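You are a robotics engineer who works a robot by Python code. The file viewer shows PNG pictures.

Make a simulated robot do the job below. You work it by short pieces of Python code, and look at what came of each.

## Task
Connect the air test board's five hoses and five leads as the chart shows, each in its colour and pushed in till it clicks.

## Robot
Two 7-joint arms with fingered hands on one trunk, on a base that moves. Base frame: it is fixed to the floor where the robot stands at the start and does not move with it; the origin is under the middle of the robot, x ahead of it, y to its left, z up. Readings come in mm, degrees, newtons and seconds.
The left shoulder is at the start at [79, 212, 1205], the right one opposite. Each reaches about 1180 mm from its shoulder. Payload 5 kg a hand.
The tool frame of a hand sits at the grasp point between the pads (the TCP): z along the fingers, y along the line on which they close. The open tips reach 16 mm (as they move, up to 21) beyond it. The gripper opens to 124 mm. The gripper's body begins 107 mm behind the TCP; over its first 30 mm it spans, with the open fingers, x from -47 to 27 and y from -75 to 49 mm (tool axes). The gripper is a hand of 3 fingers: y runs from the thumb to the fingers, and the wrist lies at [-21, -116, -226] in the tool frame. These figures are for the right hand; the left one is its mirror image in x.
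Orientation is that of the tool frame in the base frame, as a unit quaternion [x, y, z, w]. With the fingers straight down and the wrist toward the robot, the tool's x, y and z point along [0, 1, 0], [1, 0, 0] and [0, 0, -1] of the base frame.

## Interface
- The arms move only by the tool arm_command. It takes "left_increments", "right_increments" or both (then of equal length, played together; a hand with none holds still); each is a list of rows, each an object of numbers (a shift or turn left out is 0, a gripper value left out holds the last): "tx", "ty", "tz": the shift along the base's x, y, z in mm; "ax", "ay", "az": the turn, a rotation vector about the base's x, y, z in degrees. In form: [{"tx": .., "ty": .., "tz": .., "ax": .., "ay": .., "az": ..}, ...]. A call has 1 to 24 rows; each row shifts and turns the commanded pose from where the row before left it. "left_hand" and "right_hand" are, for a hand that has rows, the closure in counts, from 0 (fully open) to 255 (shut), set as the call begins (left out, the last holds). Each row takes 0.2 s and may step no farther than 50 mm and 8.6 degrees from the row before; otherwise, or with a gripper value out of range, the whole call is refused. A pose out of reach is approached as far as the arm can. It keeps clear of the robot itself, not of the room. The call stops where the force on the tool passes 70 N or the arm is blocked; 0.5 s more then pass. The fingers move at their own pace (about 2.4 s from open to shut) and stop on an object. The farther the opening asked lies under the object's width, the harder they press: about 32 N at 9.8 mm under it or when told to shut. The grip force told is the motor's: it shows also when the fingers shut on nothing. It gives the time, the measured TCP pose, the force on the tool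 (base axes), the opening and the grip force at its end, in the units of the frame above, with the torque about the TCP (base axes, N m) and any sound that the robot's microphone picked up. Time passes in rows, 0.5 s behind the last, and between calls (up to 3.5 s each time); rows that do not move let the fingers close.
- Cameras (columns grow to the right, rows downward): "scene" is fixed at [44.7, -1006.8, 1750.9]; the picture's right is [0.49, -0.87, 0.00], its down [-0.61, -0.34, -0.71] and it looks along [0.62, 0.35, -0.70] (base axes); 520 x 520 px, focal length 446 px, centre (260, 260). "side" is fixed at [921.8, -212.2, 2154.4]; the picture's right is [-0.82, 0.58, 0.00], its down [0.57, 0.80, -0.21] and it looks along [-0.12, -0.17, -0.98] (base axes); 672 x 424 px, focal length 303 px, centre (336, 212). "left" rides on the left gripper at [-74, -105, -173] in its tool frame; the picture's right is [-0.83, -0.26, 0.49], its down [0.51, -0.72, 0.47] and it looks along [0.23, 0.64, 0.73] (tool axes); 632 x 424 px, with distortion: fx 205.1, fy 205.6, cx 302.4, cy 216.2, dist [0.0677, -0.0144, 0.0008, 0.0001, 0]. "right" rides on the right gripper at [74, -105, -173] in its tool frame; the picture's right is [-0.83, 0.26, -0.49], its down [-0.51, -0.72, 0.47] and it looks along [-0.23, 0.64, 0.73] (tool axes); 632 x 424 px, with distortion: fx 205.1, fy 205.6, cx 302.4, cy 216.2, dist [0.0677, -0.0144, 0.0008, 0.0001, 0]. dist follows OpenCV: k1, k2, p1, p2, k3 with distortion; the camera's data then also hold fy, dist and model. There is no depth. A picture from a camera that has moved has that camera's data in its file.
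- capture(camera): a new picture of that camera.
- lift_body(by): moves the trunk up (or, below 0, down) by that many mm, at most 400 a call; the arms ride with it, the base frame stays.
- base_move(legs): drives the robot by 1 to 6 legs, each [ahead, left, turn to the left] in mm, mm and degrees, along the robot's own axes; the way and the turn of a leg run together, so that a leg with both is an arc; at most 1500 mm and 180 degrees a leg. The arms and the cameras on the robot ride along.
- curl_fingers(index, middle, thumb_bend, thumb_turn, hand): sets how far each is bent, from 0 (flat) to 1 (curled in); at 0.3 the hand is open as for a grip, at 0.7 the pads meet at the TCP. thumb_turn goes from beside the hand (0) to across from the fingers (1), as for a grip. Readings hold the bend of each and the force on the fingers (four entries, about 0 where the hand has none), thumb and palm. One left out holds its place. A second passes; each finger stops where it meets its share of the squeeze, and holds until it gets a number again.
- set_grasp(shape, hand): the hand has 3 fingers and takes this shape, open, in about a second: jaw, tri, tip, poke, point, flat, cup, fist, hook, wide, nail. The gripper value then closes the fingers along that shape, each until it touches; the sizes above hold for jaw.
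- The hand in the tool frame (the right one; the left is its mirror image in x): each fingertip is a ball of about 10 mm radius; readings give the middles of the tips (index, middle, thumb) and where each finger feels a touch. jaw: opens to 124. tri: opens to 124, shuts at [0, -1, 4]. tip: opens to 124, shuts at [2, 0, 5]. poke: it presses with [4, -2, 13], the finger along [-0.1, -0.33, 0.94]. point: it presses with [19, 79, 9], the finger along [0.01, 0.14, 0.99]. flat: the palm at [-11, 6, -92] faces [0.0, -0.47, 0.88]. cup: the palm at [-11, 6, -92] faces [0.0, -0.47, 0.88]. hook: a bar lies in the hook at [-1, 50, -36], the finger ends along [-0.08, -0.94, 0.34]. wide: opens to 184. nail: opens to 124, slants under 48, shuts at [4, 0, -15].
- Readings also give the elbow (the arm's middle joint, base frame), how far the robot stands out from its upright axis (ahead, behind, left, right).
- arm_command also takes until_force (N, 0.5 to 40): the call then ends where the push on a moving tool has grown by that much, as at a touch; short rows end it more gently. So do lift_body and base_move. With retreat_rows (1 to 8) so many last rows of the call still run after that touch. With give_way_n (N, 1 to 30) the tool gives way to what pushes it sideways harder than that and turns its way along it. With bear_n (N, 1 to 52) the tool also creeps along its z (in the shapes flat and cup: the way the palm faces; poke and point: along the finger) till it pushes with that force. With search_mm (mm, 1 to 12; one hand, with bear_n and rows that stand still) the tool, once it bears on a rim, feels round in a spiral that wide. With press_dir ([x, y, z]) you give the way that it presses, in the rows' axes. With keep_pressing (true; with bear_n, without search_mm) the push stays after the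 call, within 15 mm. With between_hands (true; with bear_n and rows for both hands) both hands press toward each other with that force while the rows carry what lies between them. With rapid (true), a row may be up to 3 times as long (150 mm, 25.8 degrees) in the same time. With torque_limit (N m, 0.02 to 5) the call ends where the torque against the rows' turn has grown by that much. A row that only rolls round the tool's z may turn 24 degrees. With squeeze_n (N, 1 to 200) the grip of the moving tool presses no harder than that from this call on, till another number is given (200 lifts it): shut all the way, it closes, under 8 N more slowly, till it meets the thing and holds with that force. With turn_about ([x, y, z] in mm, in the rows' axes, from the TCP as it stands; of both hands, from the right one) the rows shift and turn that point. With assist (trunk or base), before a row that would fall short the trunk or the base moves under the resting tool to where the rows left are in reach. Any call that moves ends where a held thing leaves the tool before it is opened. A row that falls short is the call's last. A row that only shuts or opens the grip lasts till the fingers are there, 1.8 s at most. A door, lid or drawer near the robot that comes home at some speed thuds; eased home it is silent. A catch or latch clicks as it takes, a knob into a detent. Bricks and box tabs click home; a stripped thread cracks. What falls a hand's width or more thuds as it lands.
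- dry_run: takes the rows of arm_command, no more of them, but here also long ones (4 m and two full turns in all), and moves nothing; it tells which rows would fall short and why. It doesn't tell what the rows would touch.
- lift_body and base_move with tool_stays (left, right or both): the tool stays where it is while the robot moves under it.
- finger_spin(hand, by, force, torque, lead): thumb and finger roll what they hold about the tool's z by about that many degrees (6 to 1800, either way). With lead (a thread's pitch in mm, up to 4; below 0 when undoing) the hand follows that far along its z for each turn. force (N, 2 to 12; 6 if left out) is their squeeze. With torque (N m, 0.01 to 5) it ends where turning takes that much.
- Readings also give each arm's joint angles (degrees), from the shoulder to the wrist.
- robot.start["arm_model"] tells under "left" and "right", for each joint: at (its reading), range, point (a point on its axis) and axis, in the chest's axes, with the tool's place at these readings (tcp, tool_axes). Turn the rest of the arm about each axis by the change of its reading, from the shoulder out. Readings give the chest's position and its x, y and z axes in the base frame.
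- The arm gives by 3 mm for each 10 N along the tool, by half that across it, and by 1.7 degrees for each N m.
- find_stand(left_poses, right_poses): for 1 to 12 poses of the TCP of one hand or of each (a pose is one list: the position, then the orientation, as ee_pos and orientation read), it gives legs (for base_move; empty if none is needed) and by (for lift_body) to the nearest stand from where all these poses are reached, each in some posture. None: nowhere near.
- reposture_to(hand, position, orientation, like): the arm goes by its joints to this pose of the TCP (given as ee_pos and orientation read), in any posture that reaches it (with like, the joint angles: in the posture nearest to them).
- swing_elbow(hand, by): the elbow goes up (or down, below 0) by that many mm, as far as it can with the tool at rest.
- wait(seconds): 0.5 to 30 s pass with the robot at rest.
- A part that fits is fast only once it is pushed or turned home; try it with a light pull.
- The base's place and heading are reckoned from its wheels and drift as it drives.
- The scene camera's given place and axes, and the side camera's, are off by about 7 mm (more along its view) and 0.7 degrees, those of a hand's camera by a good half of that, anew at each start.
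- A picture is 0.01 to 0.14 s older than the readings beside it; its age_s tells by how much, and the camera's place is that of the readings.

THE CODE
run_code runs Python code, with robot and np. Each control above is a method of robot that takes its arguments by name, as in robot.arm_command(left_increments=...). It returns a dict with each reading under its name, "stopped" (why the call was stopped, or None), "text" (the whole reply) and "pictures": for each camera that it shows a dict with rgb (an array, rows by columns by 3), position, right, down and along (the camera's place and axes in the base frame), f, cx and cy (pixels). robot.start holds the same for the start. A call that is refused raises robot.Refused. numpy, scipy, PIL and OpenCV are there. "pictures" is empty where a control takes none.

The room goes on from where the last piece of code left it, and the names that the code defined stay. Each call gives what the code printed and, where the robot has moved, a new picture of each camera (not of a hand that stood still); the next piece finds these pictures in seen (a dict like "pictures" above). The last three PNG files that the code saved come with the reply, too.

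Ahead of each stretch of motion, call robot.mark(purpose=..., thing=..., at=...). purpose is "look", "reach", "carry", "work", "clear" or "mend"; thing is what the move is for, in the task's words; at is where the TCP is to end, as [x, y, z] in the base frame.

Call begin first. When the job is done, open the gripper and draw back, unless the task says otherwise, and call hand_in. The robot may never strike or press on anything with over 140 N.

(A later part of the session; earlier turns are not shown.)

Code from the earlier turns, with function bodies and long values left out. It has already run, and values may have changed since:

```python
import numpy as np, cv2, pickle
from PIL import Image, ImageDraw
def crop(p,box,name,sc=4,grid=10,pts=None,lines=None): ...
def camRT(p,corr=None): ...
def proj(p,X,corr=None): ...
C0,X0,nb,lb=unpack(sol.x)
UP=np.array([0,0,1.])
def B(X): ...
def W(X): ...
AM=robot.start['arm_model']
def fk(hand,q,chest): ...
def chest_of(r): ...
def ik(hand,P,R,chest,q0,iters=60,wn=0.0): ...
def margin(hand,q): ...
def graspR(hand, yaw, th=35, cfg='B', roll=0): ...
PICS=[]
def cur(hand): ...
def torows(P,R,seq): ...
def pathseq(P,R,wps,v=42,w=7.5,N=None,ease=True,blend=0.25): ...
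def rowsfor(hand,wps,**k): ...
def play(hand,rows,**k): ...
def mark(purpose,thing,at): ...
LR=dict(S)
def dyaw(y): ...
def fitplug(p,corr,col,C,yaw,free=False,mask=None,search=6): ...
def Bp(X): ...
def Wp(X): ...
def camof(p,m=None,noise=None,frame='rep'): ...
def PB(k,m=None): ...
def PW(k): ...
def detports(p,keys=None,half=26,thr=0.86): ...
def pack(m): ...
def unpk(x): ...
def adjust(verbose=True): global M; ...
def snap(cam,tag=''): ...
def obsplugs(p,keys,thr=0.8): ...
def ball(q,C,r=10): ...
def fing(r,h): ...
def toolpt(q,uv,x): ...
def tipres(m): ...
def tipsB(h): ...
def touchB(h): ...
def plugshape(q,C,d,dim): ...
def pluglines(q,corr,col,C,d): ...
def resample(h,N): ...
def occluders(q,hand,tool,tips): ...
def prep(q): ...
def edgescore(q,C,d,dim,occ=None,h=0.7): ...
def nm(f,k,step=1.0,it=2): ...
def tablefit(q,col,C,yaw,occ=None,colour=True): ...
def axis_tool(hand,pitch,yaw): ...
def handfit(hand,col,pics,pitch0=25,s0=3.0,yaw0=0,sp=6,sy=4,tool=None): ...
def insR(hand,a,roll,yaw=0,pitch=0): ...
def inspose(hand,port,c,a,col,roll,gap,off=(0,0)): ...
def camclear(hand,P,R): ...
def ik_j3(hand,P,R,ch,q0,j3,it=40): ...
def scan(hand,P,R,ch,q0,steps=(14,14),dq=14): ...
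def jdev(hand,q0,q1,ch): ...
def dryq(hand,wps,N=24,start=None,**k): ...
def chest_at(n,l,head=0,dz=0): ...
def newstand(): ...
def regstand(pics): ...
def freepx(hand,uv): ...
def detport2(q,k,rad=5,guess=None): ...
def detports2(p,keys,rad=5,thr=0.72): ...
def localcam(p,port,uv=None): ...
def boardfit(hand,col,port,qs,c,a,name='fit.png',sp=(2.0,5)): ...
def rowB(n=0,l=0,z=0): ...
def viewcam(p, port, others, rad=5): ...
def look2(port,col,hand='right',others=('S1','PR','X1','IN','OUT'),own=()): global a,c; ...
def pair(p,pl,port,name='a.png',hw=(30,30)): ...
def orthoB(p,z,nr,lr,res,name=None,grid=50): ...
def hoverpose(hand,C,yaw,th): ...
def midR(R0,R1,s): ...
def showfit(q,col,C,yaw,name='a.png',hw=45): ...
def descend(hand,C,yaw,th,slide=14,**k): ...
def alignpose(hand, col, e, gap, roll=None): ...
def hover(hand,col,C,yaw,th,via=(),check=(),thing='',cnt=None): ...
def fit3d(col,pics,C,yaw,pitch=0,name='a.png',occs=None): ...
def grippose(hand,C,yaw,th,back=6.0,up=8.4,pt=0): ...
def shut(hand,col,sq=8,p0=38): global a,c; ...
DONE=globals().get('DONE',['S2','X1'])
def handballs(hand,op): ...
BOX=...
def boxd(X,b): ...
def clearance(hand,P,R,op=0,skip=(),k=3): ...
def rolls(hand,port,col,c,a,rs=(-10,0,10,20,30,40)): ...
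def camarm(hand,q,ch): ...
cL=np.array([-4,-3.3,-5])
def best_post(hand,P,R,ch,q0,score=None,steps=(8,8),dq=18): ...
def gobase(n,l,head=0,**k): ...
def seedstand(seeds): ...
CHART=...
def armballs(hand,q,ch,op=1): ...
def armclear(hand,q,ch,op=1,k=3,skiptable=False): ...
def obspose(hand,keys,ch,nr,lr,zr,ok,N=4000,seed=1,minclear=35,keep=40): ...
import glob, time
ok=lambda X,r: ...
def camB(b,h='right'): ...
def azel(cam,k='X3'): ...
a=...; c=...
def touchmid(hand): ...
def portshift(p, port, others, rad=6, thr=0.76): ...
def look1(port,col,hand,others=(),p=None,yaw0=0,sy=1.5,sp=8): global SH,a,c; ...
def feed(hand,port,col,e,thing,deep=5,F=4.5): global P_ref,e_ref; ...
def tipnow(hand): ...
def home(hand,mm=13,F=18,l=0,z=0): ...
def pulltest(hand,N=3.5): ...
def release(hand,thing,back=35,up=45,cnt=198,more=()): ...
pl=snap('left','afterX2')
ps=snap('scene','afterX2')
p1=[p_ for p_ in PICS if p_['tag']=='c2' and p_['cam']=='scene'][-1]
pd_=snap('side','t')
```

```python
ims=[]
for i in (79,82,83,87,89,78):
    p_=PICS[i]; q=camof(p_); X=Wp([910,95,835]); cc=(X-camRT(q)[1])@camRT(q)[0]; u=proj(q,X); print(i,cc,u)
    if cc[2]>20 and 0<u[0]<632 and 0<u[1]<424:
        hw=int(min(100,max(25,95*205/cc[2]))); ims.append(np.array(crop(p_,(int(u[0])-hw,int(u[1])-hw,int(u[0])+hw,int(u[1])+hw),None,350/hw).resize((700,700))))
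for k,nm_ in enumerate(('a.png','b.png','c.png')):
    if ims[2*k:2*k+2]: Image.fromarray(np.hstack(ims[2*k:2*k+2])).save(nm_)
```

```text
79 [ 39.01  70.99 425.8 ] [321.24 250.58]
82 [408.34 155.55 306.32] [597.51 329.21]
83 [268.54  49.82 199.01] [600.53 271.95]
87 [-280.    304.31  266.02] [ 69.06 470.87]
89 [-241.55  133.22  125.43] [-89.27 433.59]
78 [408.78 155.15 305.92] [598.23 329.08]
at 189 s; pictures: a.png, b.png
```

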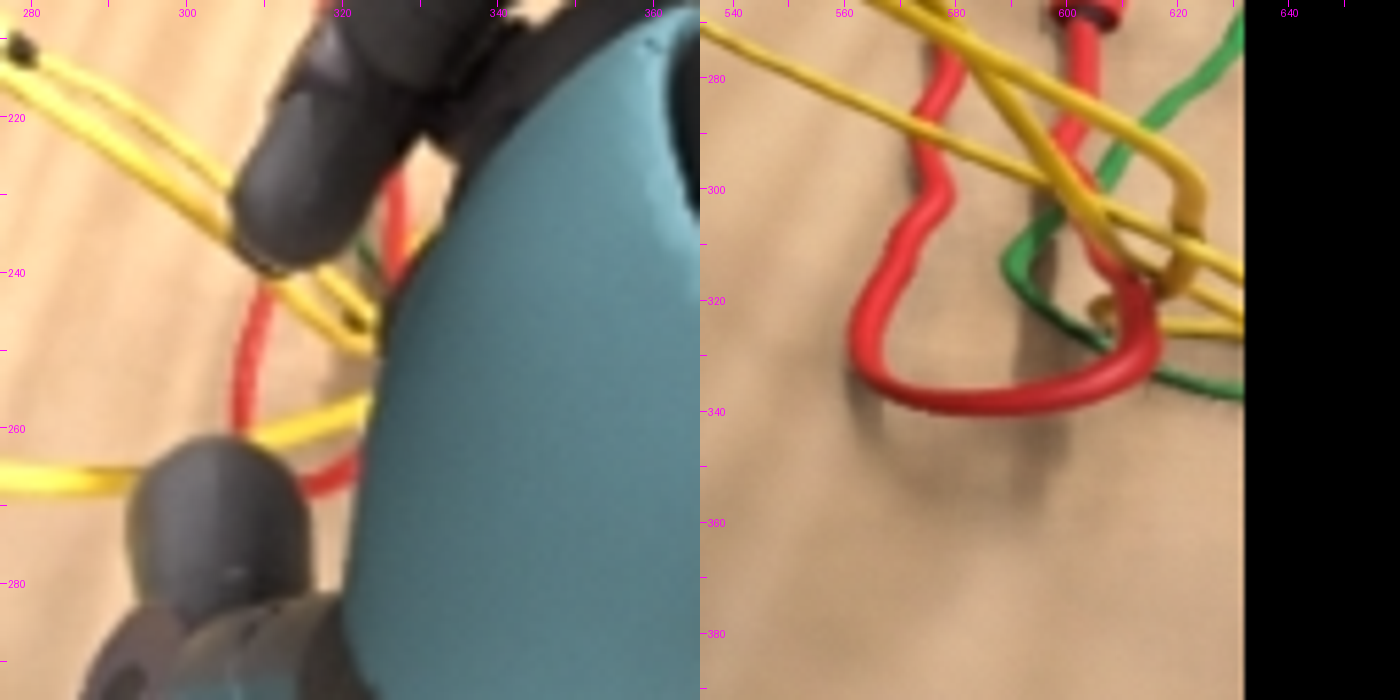

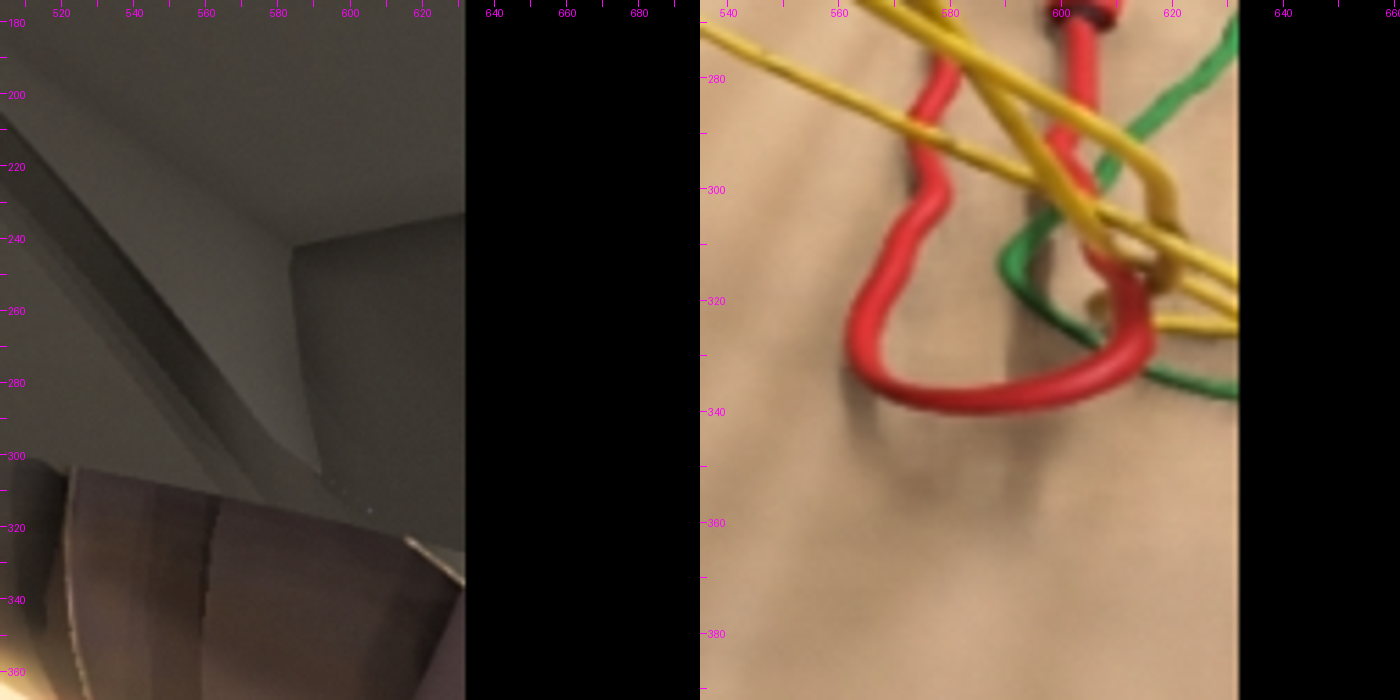

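```python
from scipy.spatial import cKDTree
print(CHART.shape,CHART.min(0),CHART.max(0))
CT=cKDTree(CHART)
PLG=dict(Y3a=((1044,-548),102),Y3b=((1087,-540),102),Y4a=((1241,-473),105),Y4b=((1199,-486),105))
def gpose(hand,C,yaw,th,roll=0,flip=False):
    y=yaw+(180 if flip else 0); R=graspR(hand,y,th,roll=roll); sx=1 if hand=='right' else -1
    return C-dyaw(yaw)*3-R@np.array([sx*3.0,-2.5,-6.5]),R
def handclear(hand,P,R,op=0.7):
    nm_,X,r=handballs(hand,op); sx=1 if hand=='right' else -1
    X=np.vstack([X,[[-21*sx,-116,-226]]]); r=np.r_[r,52]; nm_=nm_+['wrist']; X=Bp(P+X@R.T); out=[]
    for b in BOX:
        if b=='table': continue
        d=boxd(X,BOX[b])-r; out.append((round(float(d.min())),b,nm_[d.argmin()]))
    d=CT.query(X)[0]-r-3; out.append((round(float(d.min())),'chart',nm_[d.argmin()]))
    return sorted(out)[0]
for k,(nl,yw) in PLG.items():
    C=Wp([*nl,827.5])
    for hand in ('left','right'):
        for flip in (False,True):
            print(k,hand,'flip' if flip else '    ',[(th,)+handclear(hand,*gpose(hand,C,yw,th,0,flip))[:2] for th in (-40,-20,0,20,40)])
print(LR['stands out'],LR['trunk travel left (down, up)'])
```

```text
(555, 3) [ 769. -894.  821.] [1000. -459. 1085.]
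Y3a left      [(-40, -41, 'plate'), (-20, -25, 'plate'), (0, 1, 'chart'), (20, 0, 'chart'), (40, 4, 'chart')]
Y3a left flip [(-40, 0, 'chart'), (-20, -35, 'chart'), (0, -44, 'chart'), (20, -39, 'chart'), (40, -11, 'chart')]
Y3a right      [(-40, -36, 'chart'), (-20, -46, 'chart'), (0, -44, 'chart'), (20, -14, 'chart'), (40, 7, 'chart')]
Y3a right flip [(-40, 8, 'chart'), (-20, 3, 'chart'), (0, -4, 'plate'), (20, -41, 'plate'), (40, -42, 'plate')]
Y3b left      [(-40, -36, 'plate'), (-20, -11, 'plate'), (0, 36, 'plate'), (20, 37, 'chart'), (40, 39, 'chart')]
Y3b left flip [(-40, 36, 'chart'), (-20, 1, 'chart'), (0, -22, 'chart'), (20, -32, 'chart'), (40, -33, 'plate')]
Y3b right      [(-40, -28, 'plate'), (-20, -27, 'chart'), (0, -16, 'chart'), (20, 3, 'chart'), (40, 42, 'chart')]
Y3b right flip [(-40, 42, 'chart'), (-20, 39, 'chart'), (0, 12, 'plate'), (20, -31, 'plate'), (40, -36, 'plate')]
Y4a left      [(-40, -47, 'wall'), (-20, -52, 'wall'), (0, -52, 'wall'), (20, -52, 'wall'), (40, -52, 'wall')]
Y4a left flip [(-40, 6, 'wall'), (-20, 9, 'wall'), (0, -36, 'plate'), (20, -52, 'plate'), (40, -52, 'clamp')]
Y4a right      [(-40, -52, 'plate'), (-20, -45, 'plate'), (0, -15, 'plate'), (20, 10, 'plate'), (40, 6, 'wall')]
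Y4a right flip [(-40, -52, 'wall'), (-20, -52, 'wall'), (0, -52, 'wall'), (20, -52, 'wall'), (40, -37, 'wall')]
Y4b left      [(-40, -5, 'wall'), (-20, -23, 'wall'), (0, -43, 'wall'), (20, -52, 'wall'), (40, -52, 'wall')]
Y4b left flip [(-40, 47, 'plate'), (-20, 39, 'plate'), (0, -26, 'plate'), (20, -51, 'pad2'), (40, -51, 'clamp')]
Y4b right      [(-40, -52, 'pad2'), (-20, -41, 'plate'), (0, -18, 'pad2'), (20, 16, 'plate'), (40, 47, 'plate')]
Y4b right flip [(-40, -52, 'wall'), (-20, -50, 'wall'), (0, -30, 'wall'), (20, -11, 'wall'), (40, 5, 'wall')]
[730.0, 271.0, 619.0, 758.0] [-401.0, 162.0]
at 189 s; pictures: none, as the robot has not moved
```

```python
def armclear(hand,q,ch,op=1,k=3,skiptable=False):
    nm_,X,r=armballs(hand,q,ch,op); out=[]
    for b in BOX:
        d=boxd(X,BOX[b])-r
        if b=='table' and skiptable: d=np.where([n_ in('index','thumb','middle') for n_ in nm_],999,d)
        out.append((round(float(d.min())),b,nm_[d.argmin()]))
    d=CT.query(X)[0]-r-3; out.append((round(float(d.min())),'chart',nm_[d.argmin()]))
    return sorted(out)[:k]
def search(hand,P,R,stands,ns=6,seed=0,top=8):
    g=np.random.default_rng(seed); rg=np.array(AM[hand]['range']); out=[]
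    for st in stands:
        ch_=chest_at(*st); best={}
        for i in range(ns):
            q0=np.array([g.uniform(0,90),g.uniform(20,120),g.uniform(-60,90),g.uniform(30,110),g.uniform(-120,120),g.uniform(-90,90),g.uniform(-120,120)])
            q,e=ik(hand,P,R,ch_,q0,45,0.05)
            if e<1:
                cl=armclear(hand,q,ch_,0.7,1,True)[0]; sc=min(cl[0],3*margin(hand,q)); key=q[5]>0
                if key not in best or sc>best[key][0]: best[key]=(sc,st,q,cl,camarm(hand,q,ch_),Bp(fk(hand,q,ch_)[2][3]))
        out+=list(best.values())
    out.sort(key=lambda t:-t[0])
    for o in out[:top]: print(round(o[0]),o[1],np.round(o[2]),o[3],o[4],'elbow',np.round(o[5]))
    return out
t0=time.time()
C=Wp([1087,-540,827.5]); P,R=gpose('right',C,102,40)
sts=[(n,l,h,dz) for n in (380,) for l in (-500,-700,-900) for h in (0,25) for dz in (0,160)]+[(n,-1330,90,dz) for n in (700,850,950) for dz in (0,160)]+[(500,-1250,45,dz) for dz in (0,160)]
print('right Y3b'); o=search('right',P,R,sts,10,top=12); print(time.time()-t0)
P,R=gpose('left',C,102,40); print('left Y3b'); o=search('left',P,R,[(n,l,h,dz) for n in (300,380) for l in (-450,-600,-750,-900) for h in (0,25) for dz in (0,160)],8,top=14)
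```

```text
right Y3b
42 (700, -1330, 90, 160) [ 38.  26. -13.  97. -16. -68. 112.] (42, 'chart', 'cam') (-106, 16) elbow [ 1110. -1152.   940.]
42 (850, -1330, 90, 160) [ 47.  26. -35.  98. -19. -81. 128.] (42, 'chart', 'cam') (-97, 47) elbow [ 1251. -1093.   955.]
42 (950, -1330, 90, 160) [ 49.  16. -38.  95. -26. -86. 128.] (42, 'chart', 'cam') (-95, 51) elbow [ 1274. -1075.   935.]
30 (380, -900, 25, 0) [ 70.  32. -52. 104.  27. -57.  85.] (30, 'chart', 'fore210') (-100, 39) elbow [  896. -1143.   897.]
26 (500, -1250, 45, 160) [ 64.   7. -43.  70.  -4. -49.  95.] (26, 'chart', 'fore160') (-99, 41) elbow [  932. -1159.   987.]
11 (380, -900, 0, 0) [  82.    6.  -70.   88. -148.   52. -102.] (11, 'chart', 'fore160') (-94, 52) elbow [  841. -1128.   919.]
9 (700, -1330, 90, 0) [ 77.  60. -66. 110.  14. -82. 145.] (9, 'wall', 'fore') (-80, 72) elbow [ 1308. -1045.  1035.]
5 (380, -700, 25, 0) [ 59.  56. -45. 117.  37. -46.  83.] (5, 'chart', 'fore160') (-93, 53) elbow [  849. -1135.   965.]
5 (380, -700, 25, 0) [  70.   60.  -59.  117. -146.   42.  -88.] (5, 'chart', 'fore160') (-93, 54) elbow [  874. -1143.  1014.]
3 (500, -1250, 45, 0) [  90.   21.  -73.   85. -163.   62.  -63.] (42, 'chart', 'cam') (-104, 28) elbow [ 1086. -1159.   983.]
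-2 (380, -900, 25, 160) [  62.   29.  -56.   91. -162.   41.  -95.] (-2, 'chart', 'fore160') (-91, 58) elbow [  853. -1136.  1011.]
-6 (380, -700, 0, 0) [ 82.  29. -71. 104.  43. -46.  75.] (-6, 'chart', 'fore160') (-89, 61) elbow [  808. -1116.   951.]
10.076741933822632
left Y3b
6 (380, -900, 0, 160) [103. -21. 114.  50.  40.  91.   9.] (25, 'wall', 'fore0') (-8, 107) elbow [ 891. -829. 1218.]
-18 (300, -750, 0, 0) [117. -22. 134.  38.  24. 107.  22.] (-18, 'chart', 'fore310') (25, 105) elbow [ 828. -694. 1163.]
-53 (300, -900, 0, 0) [ 99. -19.  72.  42.  69. 115.  -3.] (-53, 'chart', 'fore') (-11, 107) elbow [ 814. -808. 1049.]
at 189 s; pictures: none, as the robot has not moved
```

```python
def search2(hand,key,flip,ths,T=12,seed=0,top=5,nr=(280,385),lr=(-950,-250),hr=(-25,25),dzs=(0,80,160,160)):
    g=np.random.default_rng(seed); rg=np.array(AM[hand]['range']); out=[]; t0=time.time(); nl,yw=PLG[key]; C=Wp([*nl,827.5]); n=0
    while time.time()-t0<T:
        n+=1
        if out and g.random()<0.6:
            o=out[int(g.integers(min(6,len(out))))]; st=(float(np.clip(o[1][0]+g.normal()*20,*nr)),float(np.clip(o[1][1]+g.normal()*50,*lr)),float(np.clip(o[1][2]+g.normal()*5,*hr)),o[1][3]); th=float(np.clip(o[6]+g.normal()*5,*ths)); q0=o[2]+g.normal(size=7)*15
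        else:
            st=(g.uniform(*nr),g.uniform(*lr),g.uniform(*hr),g.choice(dzs)); th=g.uniform(*ths); q0=g.uniform(rg[:,0]*0.85,rg[:,1]*0.85)
        P,R=gpose(hand,C,yw,th,0,flip); ch_=chest_at(*st); q,e=ik(hand,P,R,ch_,q0,30,0.0)
        if e<1:
            cl=armclear(hand,q,ch_,0.7,1,True)[0]; ca=camarm(hand,q,ch_); sc=min(cl[0],3*margin(hand,q),99 if ca[0]<-20 else (ca[1]-70)*2)
            out.append((sc,st,q,cl,ca,Bp(fk(hand,q,ch_)[2][3]),th)); out.sort(key=lambda t:-t[0])
    print(hand,key,'flip' if flip else '',n,len(out))
    for o in out[:top]: print('  ',round(o[0]),np.round(o[1]),'th',round(o[6]),np.round(o[2]),o[3],o[4],'elbow',np.round(o[5]))
    return out
o1=search2('right','Y3b',True,(-45,0),top=3); o2=search2('left','Y3b',False,(0,45),top=3); o3=search2('right','Y3b',False,(30,50),top=3); o4=search2('right','Y4b',False,(34,46),top=3)
```

```text
right Y3b flip 543 351
   40 [ 369. -371.   25.  160.] th -28 [-50. 134.  17.  76. -17.  70. -17.] (40, 'chart', 'index') (-61, 89) elbow [ 978. -694. 1394.]
   40 [ 385. -369.   22.  160.] th -29 [ 112.   59. -124.   78.  -45.   79.    1.] (40, 'chart', 'index') (-29, 104) elbow [ 933. -798. 1311.]
   40 [ 385. -335.   22.  160.] th -29 [-50. 133.  19.  77. -20.  71. -18.] (40, 'chart', 'index') (-62, 88) elbow [ 973. -694. 1390.]
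left Y3b  495 295
   37 [ 356. -775.  -25.  160.] th 15 [105. -10. 112.  75.  68.  90. -21.] (37, 'chart', 'index') (-57, 91) elbow [ 912. -851. 1234.]
   37 [ 340. -874.  -25.  160.] th 15 [107.   1. 116.  70.  61.  86. -24.] (37, 'chart', 'index') (-64, 87) elbow [ 938. -869. 1247.]
   37 [ 280. -760.  -25.  160.] th 21 [111.   1. 128.  54.  47.  88.  -0.] (37, 'chart', 'index') (-26, 104) elbow [ 881. -762. 1271.]
right Y3b  501 392
   36 [ 355. -950.   19.    0.] th 48 [  87.   26.  -75.   92. -152.   40.  -78.] (36, 'chart', 'fore160') (-93, 54) elbow [  913. -1172.   974.]
   36 [ 344. -950.   24.    0.] th 47 [  85.   33.  -72.   94. -152.   41.  -78.] (36, 'chart', 'fore160') (-94, 53) elbow [  918. -1172.   975.]
   35 [ 349. -940.   23.    0.] th 48 [  83.   32.  -70.   95. -152.   41.  -80.] (36, 'table', 'palm') (-93, 53) elbow [  912. -1173.   964.]
right Y4b  621 476
   47 [ 357. -663.   15.    0.] th 40 [ 122.   38. -123.   89. -134.   11.  -74.] (47, 'plate', 'thumb') (-55, 92) elbow [  940. -1002.  1205.]
   47 [ 368. -770.   11.    0.] th 40 [ 122.   21. -123.   81. -137.   13.  -63.] (47, 'plate', 'thumb') (-58, 91) elbow [  961. -1013.  1206.]
   47 [ 352. -695.   25.    0.] th 40 [ 119.   50. -116.   93. -136.   16.  -75.] (47, 'plate', 'thumb') (-63, 87) elbow [  958. -1025.  1183.]
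at 189 s; pictures: none, as the robot has not moved
```

```python
pd_=snap('side','t'); q=camof(pd_)
for k,(n_,l_,y_,col) in dict(Ga=(879,-207,-100,'G'),Gb=(831,-191,-96,'G'),R2a=(952,-121,-85,'R'),R2b=(917,-121,-90,'R')).items():
    C,yw,s=fitplug(q,None,col,Wp([n_,l_,827.5]),y_); print(k,Bp(C),round(yw),round(s,2))
    if k=='Gb': Cg,yg=C,yw
Rg=graspR('left',yg,42)
chk=[(Wp([815,-240,880]),Rg),(Wp([700,-640,960]),graspR('left',-107,42)),(Wp([690,-350,1250]),graspR('left',-90,42)),(Wp([690,60,1410]),graspR('left',-45,42)),(Wp([700,-30,1200]),graspR('left',-25,40)),(Wp([900,-45,930]),graspR('left',0,38))]
Ph,Rh=hoverpose('left',Cg,yg,42)
print(dryq('left',[(Wp([890,-50,945]),graspR('left',-45,40)),(Ph,Rh)]+chk))
```

```text
Ga [ 878.51 -212.15  827.5 ] -96 0.97
Gb [ 830.63 -198.62  827.5 ] -90 0.98
R2a [ 953.91 -126.66  827.5 ] -80 0.89
R2b [ 917.22 -125.03  827.5 ] -91 0.94
left hand would fall short: row 11, 12, 13, 14, 15, 16, 17, 18, 19, 20, 21, 22, 23, 24 (row 11: joint 4 at its end (1 is at the shoulder); short by 57.0 mm and 2.0 degrees; another posture of the arm reaches the last pose; with assist the robot looks for a place from which the rows are in reach)
at 189 s; pictures: scene, side
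```

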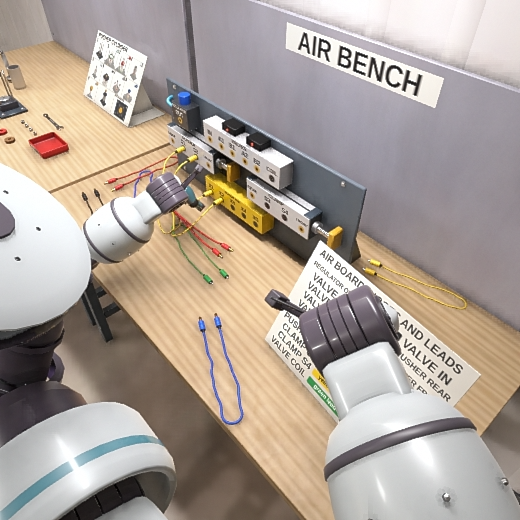

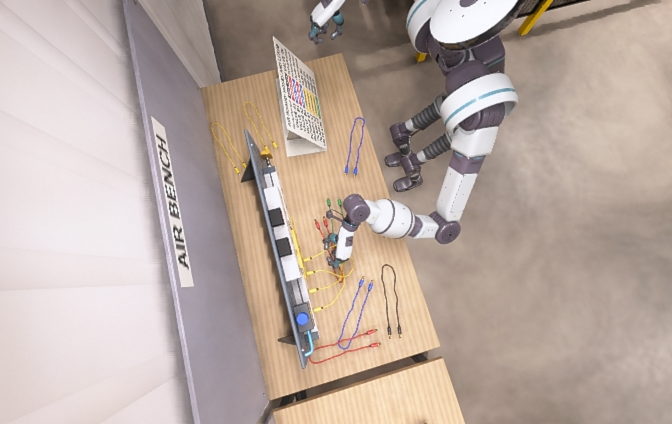

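```python
pre=[(Wp([890,-50,945]),graspR('left',-45,40)),(Ph,Rh),(Wp([815,-240,880]),Rg)]
def gl(n,l,z,y,th=42,roll=0): return (Wp([n,l,z]),graspR('left',y,th,roll=roll))
def gr(n,l,z,y,th=42,roll=0): return (Wp([n,l,z]),graspR('right',y,th,roll=roll))
for path in ([gl(700,-640,950,-107)],
             [gl(700,-640,950,-107),gl(790,-450,1080,-100),gl(820,-200,1280,-85),gl(700,60,1410,-60)],
             [gl(700,-640,950,-107),gl(790,-450,1080,-100),gl(820,-200,1280,-85),gl(700,60,1410,-60),gl(720,-10,1200,-45),gl(900,-45,930,0,38)],
             [gl(700,-640,950,-107),gl(790,-450,1080,-100),gl(820,-200,1280,-85,55),gl(720,60,1410,-70,70),gl(760,-10,1200,-55,55),gl(900,-45,930,0,38)]):
    print(dryq('left',pre+path))
```

```text
every row is in reach
every row is in reach
every row is in reach
every row is in reach
at 189 s; pictures: scene, side
```

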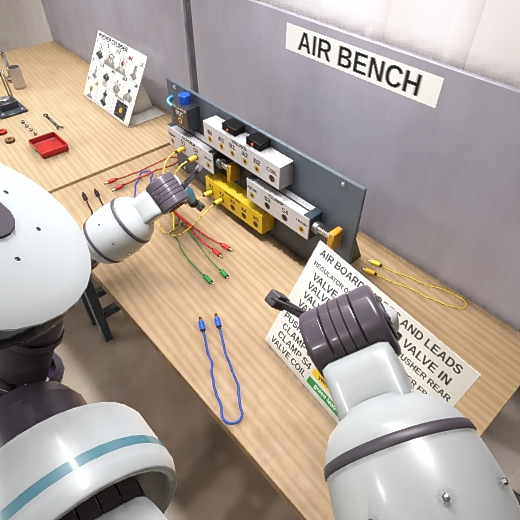

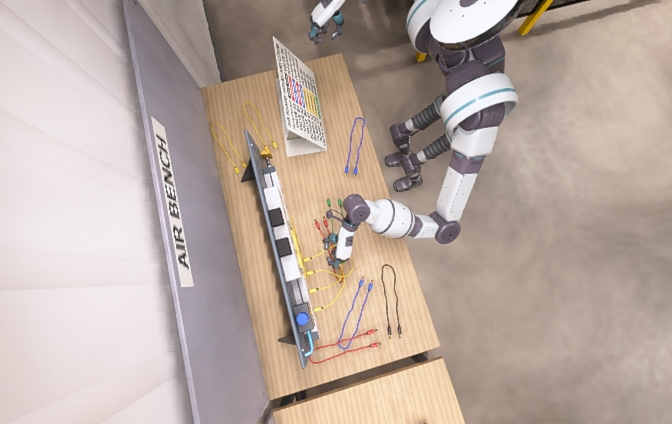

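```python
def simpath(hand,wps,N=16,wn=0.0,ch=None,start=None,q=None,op=0.7):
    P,R=start or cur(hand); ch=ch or chest_of(LR); q=np.array(LR[hand+'_joint angles'] if q is None else q,float); out=[]
    for p_,r_ in pathseq(P,R,wps,N=N,ease=False):
        q,e=ik(hand,p_,r_,ch,q,30,wn); out.append((armclear(hand,q,ch,op,1,True)[0],np.round(Bp(p_)),np.round(q),round(e,1),np.round(Bp(fk(hand,q,ch)[2][3]))))
    w=min(out,key=lambda t:t[0][0]); print('  worst',w); print('  end',out[-1],'max err',max(o[3] for o in out)); return out
o=simpath('left',pre[:2]+[grippose('left',Cg,yg,42)])
res=hover('left','G',Cg+W([0,3,0]),-93,42,via=[(890,-50,945,graspR('left',-45,40))],thing='green lead, front plug',cnt=196)
```

```text
worst ((43, 'table', 'fore160'), array([ 833., -199.,  822.]), array([ 21.,  53.,   2., 119.,  75., -50.,  30.]), np.float64(0.0), array([301., 107., 920.]))
  end ((43, 'table', 'fore160'), array([ 833., -199.,  822.]), array([ 21.,  53.,   2., 119.,  75., -50.,  30.]), np.float64(0.0), array([301., 107., 920.])) max err 0.0
every row is in reach
stopped: None | t 192.6
  left B [ 839.61 -158.27  883.1 ] F [ 0.39 -0.5  -0.5 ] open 28.7 grip 0.0 q [21.0, 57.8, 9.1, 117.2, 85.8, -55.0, 25.1] el [309. 122. 953.]
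   ["left joints allow a turn about the tool's z of: [190.0, -150.0]"]
plug [ 828.4 -198.3  827.5] -92.5 276
at 193 s; pictures: scene, left, side, a.png
```

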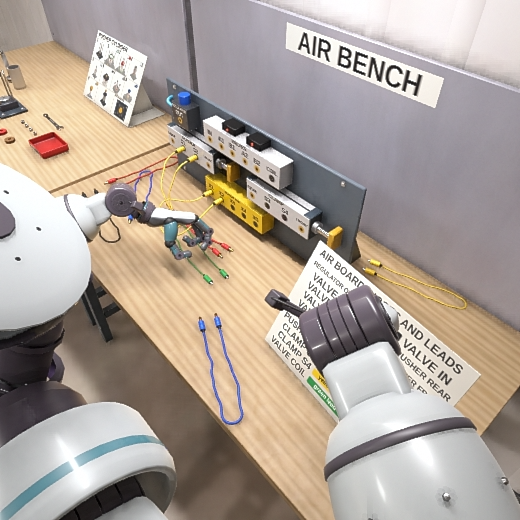

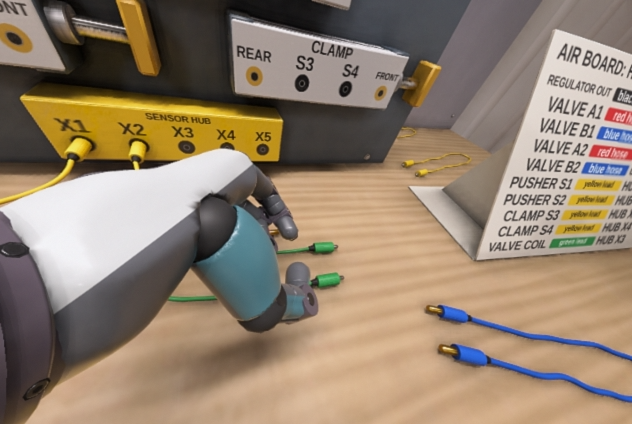

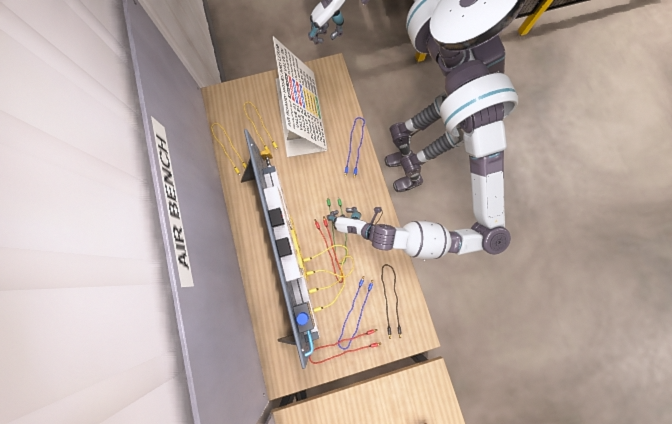

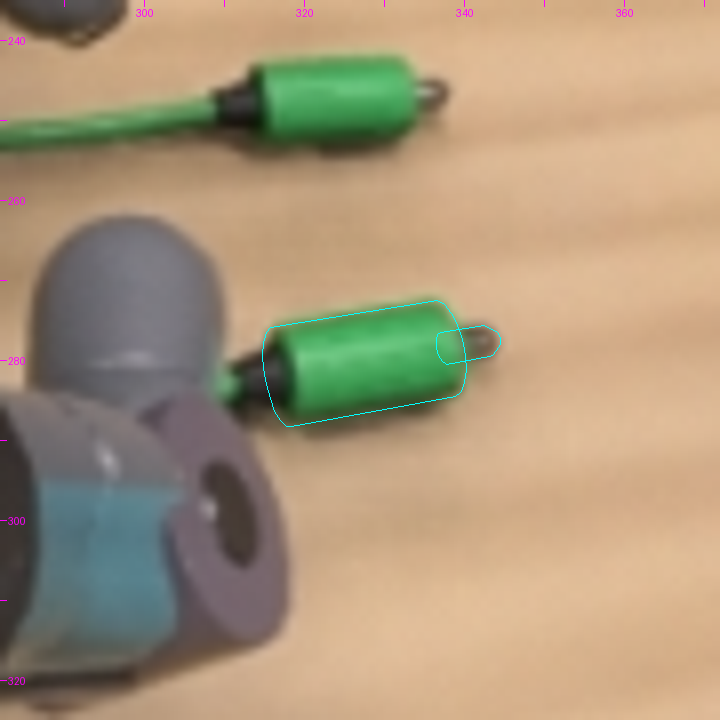

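```python
C,yw=res; Pg,Rg=descend('left',C,yw,42,slide=20)
if np.linalg.norm(cur('left')[0]-Pg)<3.5: shut('left','G',sq=10,p0=42); P,R=cur('left'); print(Bp(P+R@c),B(R@a))
```

```text
stopped: None | t 196.4
  left B [ 836.13 -206.63  821.8 ] F [-0.11 -0.57  0.6 ] open 28.7 grip 0.1 q [21.7, 53.2, 1.7, 117.9, 78.0, -51.3, 26.8] el [312.  97. 916.]
   ['left_touch: [[-4.8, 47.3, -11.8], -, -]', "left joints allow a turn about the tool's z of: [190.0, -140.0]"]
  off [ 0.96 -0.08 -0.29]
stopped: None | t 198.5
  left B [ 836.04 -206.67  821.6 ] F [ 0.06 -1.04  0.9 ] open 5.8 grip 4.1 q [21.7, 53.2, 1.7, 117.9, 78.0, -51.3, 26.8] el [312.  97. 916.]
   ['left_mean force: [-0.07, -0.1, 0.2]', 'left_touch: [[0.6, 4.1, -6.4], -, [-0.6, -10.2, -9.8]]', 'right_mean force: [0.0, 0.02, 0.05]', "left joints allow a turn about the tool's z of: [190.0, -140.0]"]
  tips [[-6.2, 10.7, -14.0], [13.1, -5.4, -66.1], [-3.9, -18.0, -16.3]] ff [4.8, 0.0, 0.0, 0.0, 4.8, 0.1] bend [0.74, 0.98, 0.5, 1.0] mom [-0.01  0.03  0.03]
  tips [[842.2, -195.0, 836.1], [828.5, -144.9, 861.7], [813.7, -190.4, 836.3]] touch [[835.6, -194.7, 825.9], None, [821.4, -192.7, 829.3]]
in hand: centre [-3.91 -4.03 -5.73] pitch 42.4 yaw -2.9 s 2.6 dy,de [-0.55 -0.87] camoff [] score 191
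[ 827.27 -198.14  828.48] [-0.1 -1.  -0. ]
at 199 s; pictures: scene, left, side, fit.png
```

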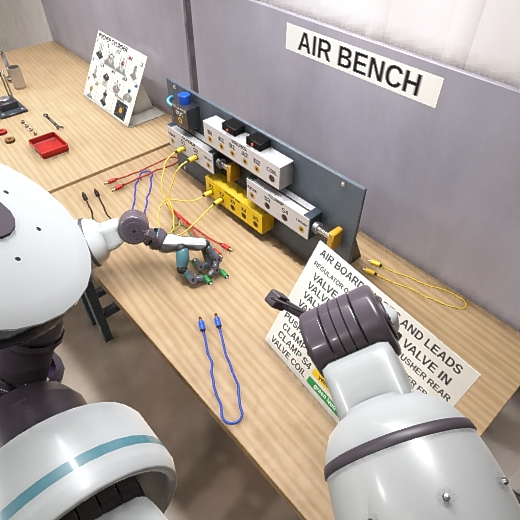

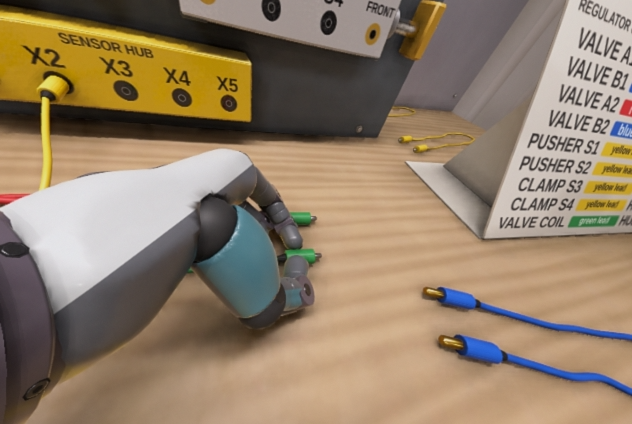

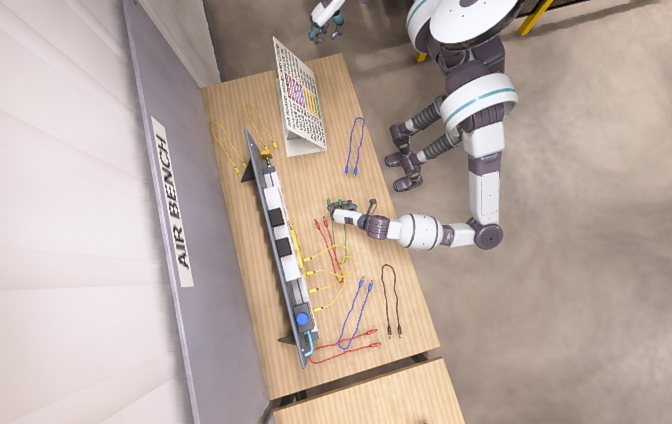

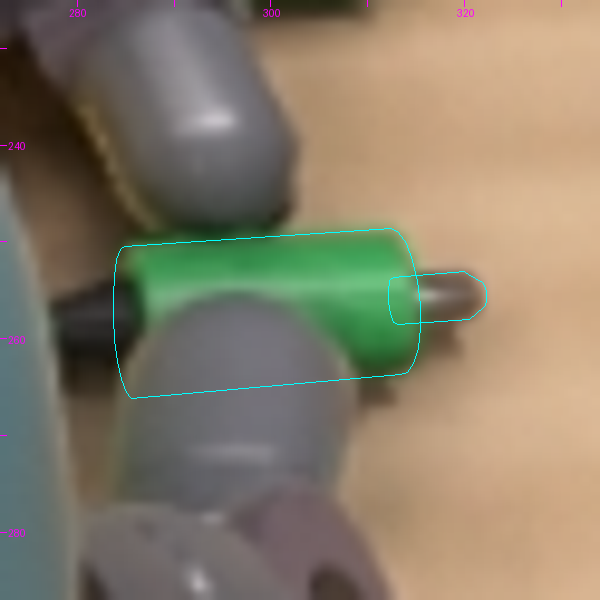

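```python
P,R=cur('left')
wps=[(P+UP*35+W([-4,-12,0]),R),gl(765,-420,925,-103)]
o=simpath('left',wps+[gl(700,-640,950,-107)])
mark('carry','green lead, drawn out of the pile',wps[-1][0])
r=play('left',rowsfor('left',wps,v=24),squeeze_n=26); fing(r,'left')
ps=snap('scene','gpull'); pd_=snap('side','gpull'); crop(ps,(130,140,290,320),'a.png',6); orthoB(pd_,827,(600,1080),(-600,300),0.8,'b.png')
```

```text
worst ((-12, 'table', 'fore'), array([ 700., -640.,  950.]), array([ 55.,  20., -43., 140.,  35., -84.,  68.]), np.float64(0.0), array([ 528., -141.,  802.]))
  end ((-12, 'table', 'fore'), array([ 700., -640.,  950.]), array([ 55.,  20., -43., 140.,  35., -84.,  68.]), np.float64(0.0), array([ 528., -141.,  802.])) max err 0.0
stopped: None | t 201.6
  left B [ 769.96 -426.7   925.8 ] F [-0.04  1.58 -0.5 ] open 4.6 grip 11.2 q [42.2, 44.8, -18.2, 137.3, 60.0, -66.9, 52.6] el [422.  44. 872.]
   ['left_touch: [[-0.9, 4.5, -5.8], -, [-1.3, -9.9, -7.4]]', "left joints allow a turn about the tool's z of: [220.0, -110.0]"]
  tips [[-5.4, 10.8, -13.4], [13.1, -2.9, -70.8], [-3.3, -16.7, -16.0]] ff [11.2, 0.1, 0.0, 0.0, 11.1, 0.0] bend [0.74, 1.0, 0.5, 1.0] mom [-0.02 -0.02 -0.01]
at 202 s; pictures: scene, left, side, a.png, b.png
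```

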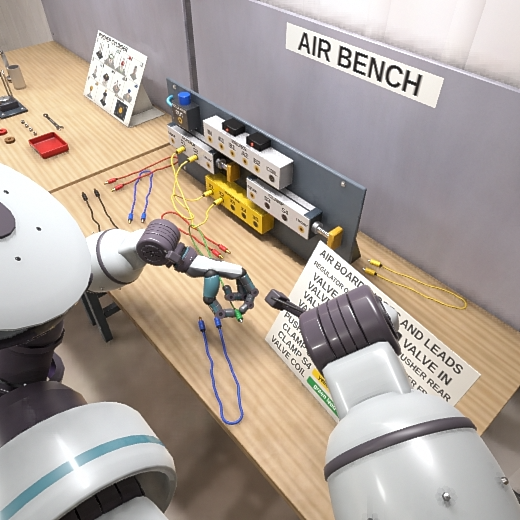

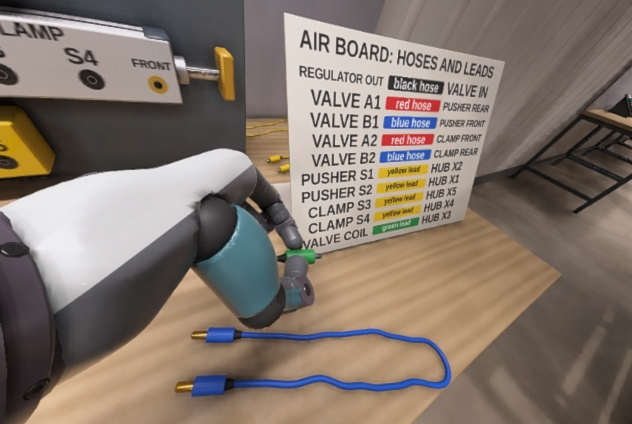

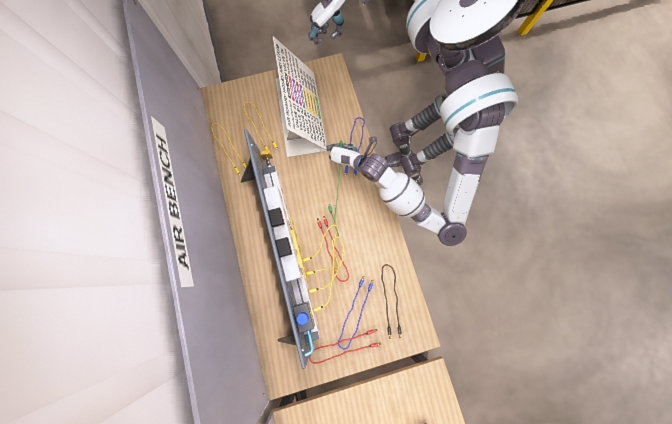

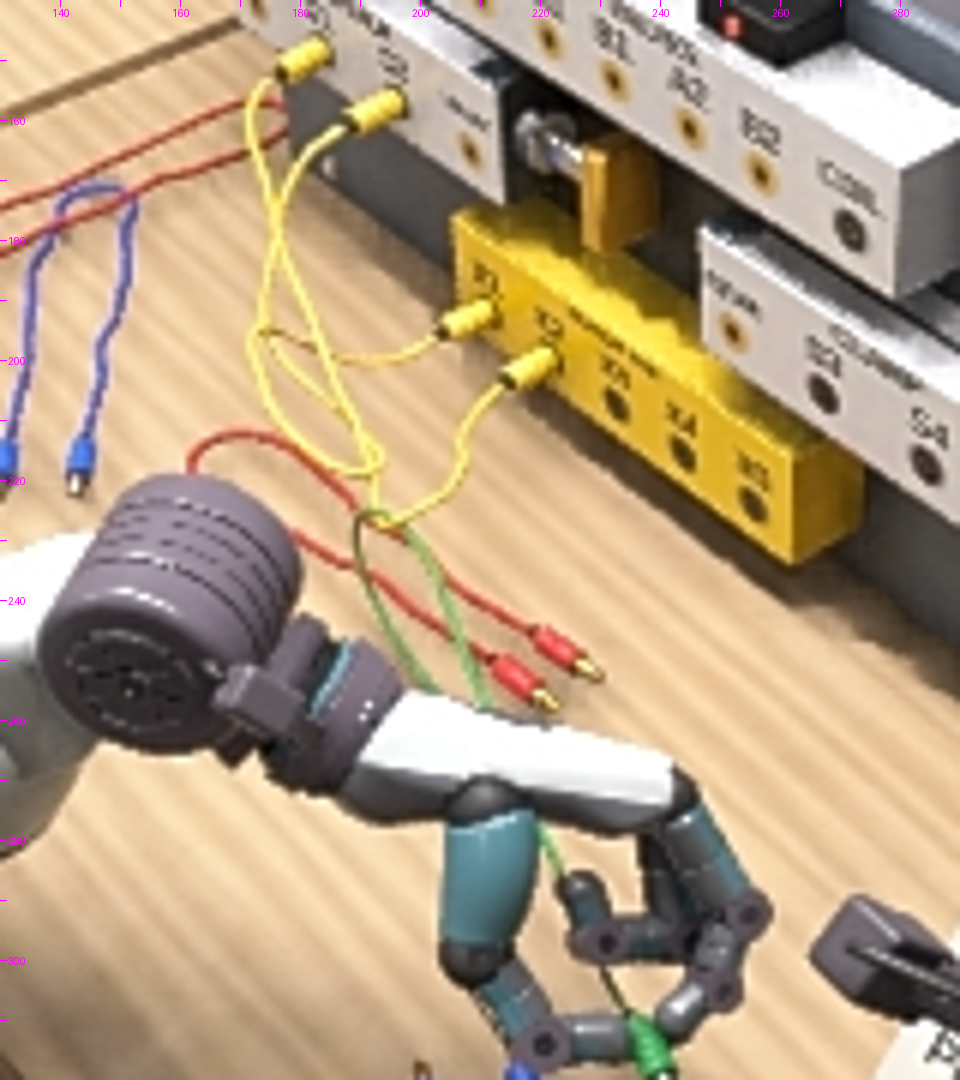

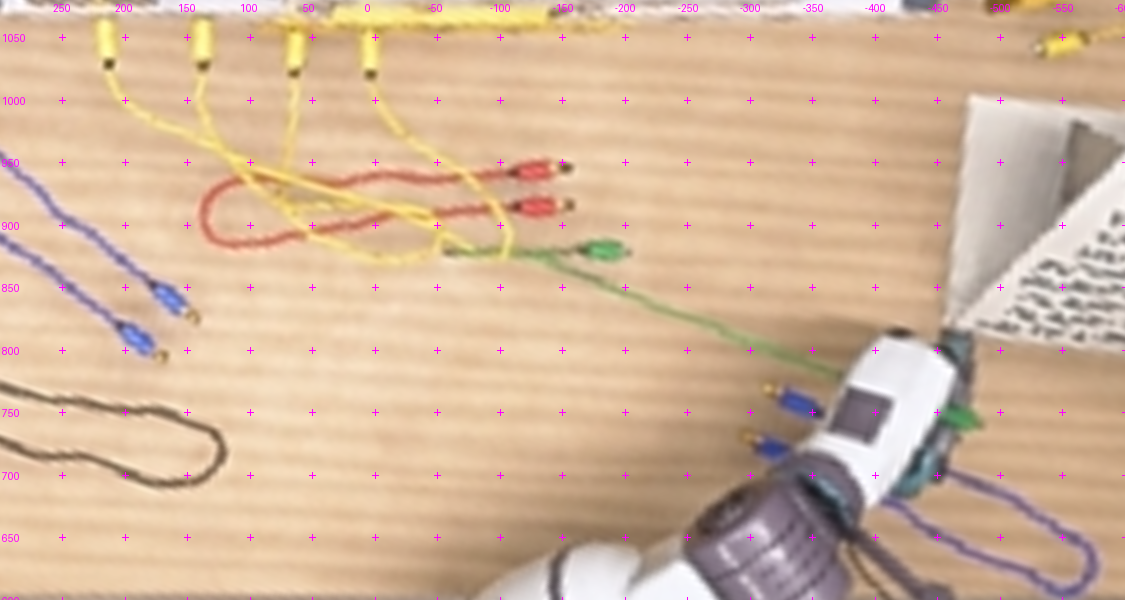

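```python
print('right elbow',Bp(LR['right_elbow']),'out',LR['stands out'],'base',Bp(np.r_[LR['robot x, y, heading'][:2],0]))
qL=LR['left_joint angles']
for bl in (-490,-600,-660):
    ch_=chest_at(235,bl); print('base l',bl)
    for port,ro in (('X3',0),('X4',0),('X5',0),('CF',0),('CF',20),('S4',0),('PF',0),('B1',0)):
        P_,R_=inspose('left',port,cL,axis_tool('left',35,0),'Y',ro,-10); q_,e_=ik('left',P_,R_,ch_,[52,37,-10,104,-2,-94,108],60,0.0)
        print('  ',port,ro,round(e_,1),np.round(q_),armclear('left',q_,ch_,0,2),camarm('left',q_,ch_))
p0=PICS[93]; crop(p0,(380,0,632,250),'a.png',4)
```

```text
right elbow [  390.83 -1165.04  1301.9 ] out [606.0, 271.0, 634.0, 758.0] base [ 235.11 -489.04    0.  ]
base l -490
   X3 0 0.0 [ 55.  34. -14. 106.  -5. -99. 109.] [(-1, 'table', 'fore'), (8, 'hub', 'index')] (-93, 53)
   X4 0 0.0 [  57.   30.  -18.  108.   -9. -103.  110.] [(-11, 'table', 'fore'), (8, 'hub', 'index')] (-89, 60)
   X5 0 0.0 [  58.   27.  -22.  108.  -12. -107.  112.] [(-22, 'table', 'elbow'), (8, 'hub', 'index')] (-85, 66)
   CF 0 0.1 [  64.   -3.  -19.  107.  -42. -115.   94.] [(-66, 'table', 'elbow'), (8, 'clamp', 'index')] (-75, 77)
   CF 20 7.9 [  64.   -7.   -8.  110.  -29. -115.   98.] [(-63, 'table', 'elbow'), (3, 'clamp', 'index')] (-76, 76)
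   S4 0 0.8 [  64.    4.  -17.  110.  -35. -115.   94.] [(-67, 'table', 'elbow'), (7, 'clamp', 'index')] (-75, 77)
   PF 0 0.0 [ 60.  42.  -6. 104.   4. -99. 100.] [(8, 'pusher', 'index'), (43, 'table', 'elbow')] (-94, 52)
   B1 0 10.1 [  73.   35.  -15.  110.   -1. -115.   99.] [(1, 'valves', 'index'), (22, 'sol', 'index')] (-76, 76)
base l -600
   X3 0 0.0 [ 52.  40.  -7. 101.   1. -91. 105.] [(8, 'hub', 'index'), (27, 'table', 'fore')] (-101, 38)
   X4 0 0.0 [ 53.  37. -11. 104.  -2. -95. 107.] [(8, 'hub', 'index'), (13, 'table', 'fore')] (-97, 46)
   X5 0 0.0 [ 55.  34. -14. 106.  -5. -99. 109.] [(-1, 'table', 'fore'), (8, 'hub', 'index')] (-93, 53)
   CF 0 2.7 [  64.   11.  -17.  111.  -28. -115.   96.] [(-62, 'table', 'elbow'), (6, 'clamp', 'index')] (-75, 77)
   CF 20 21.4 [  67.   19.  -16.  112.    2. -115.  116.] [(-34, 'table', 'elbow'), (-5, 'clamp', 'index')] (-74, 78)
   S4 0 4.3 [  66.   24.  -20.  111.  -13. -115.  104.] [(-31, 'table', 'elbow'), (5, 'clamp', 'index')] (-76, 76)
   PF 0 0.0 [ 58.  48.  -1.  95.  10. -90.  96.] [(8, 'pusher', 'index'), (43, 'valves', 'thumb')] (-100, 38)
   B1 0 0.0 [  70.   42.   -8.  105.    6. -108.   96.] [(8, 'valves', 'index'), (30, 'sol', 'index')] (-84, 67)
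base l -660
   X3 0 0.0 [ 51.  43.  -4.  97.   5. -86. 103.] [(8, 'hub', 'index'), (36, 'valves', 'cam')] (-103, 29)
   X4 0 0.0 [ 52.  40.  -7. 101.   1. -91. 105.] [(8, 'hub', 'index'), (28, 'table', 'fore')] (-101, 37)
   X5 0 0.0 [ 53.  37. -10. 104.  -2. -95. 107.] [(8, 'hub', 'index'), (14, 'table', 'fore')] (-98, 45)
   CF 0 4.8 [  66.   23.  -20.  111.  -15. -115.  103.] [(-34, 'table', 'elbow'), (5, 'clamp', 'index')] (-76, 76)
   CF 20 6.2 [  66.   24.  -12.  111.    6. -115.  114.] [(-28, 'table', 'elbow'), (4, 'clamp', 'index')] (-75, 77)
   S4 0 0.0 [  65.   31.  -18.  111.   -6. -113.  106.] [(-10, 'table', 'elbow'), (8, 'clamp', 'index')] (-79, 72)
   PF 0 0.0 [ 59.  51.   0.  89.  13. -84.  93.] [(8, 'pusher', 'index'), (43, 'valves', 'thumb')] (-103, 32)
   B1 0 0.0 [  69.   46.   -5.  101.    9. -103.   94.] [(8, 'valves', 'index'), (30, 'sol', 'index')] (-89, 61)
at 202 s; pictures: a.png
```

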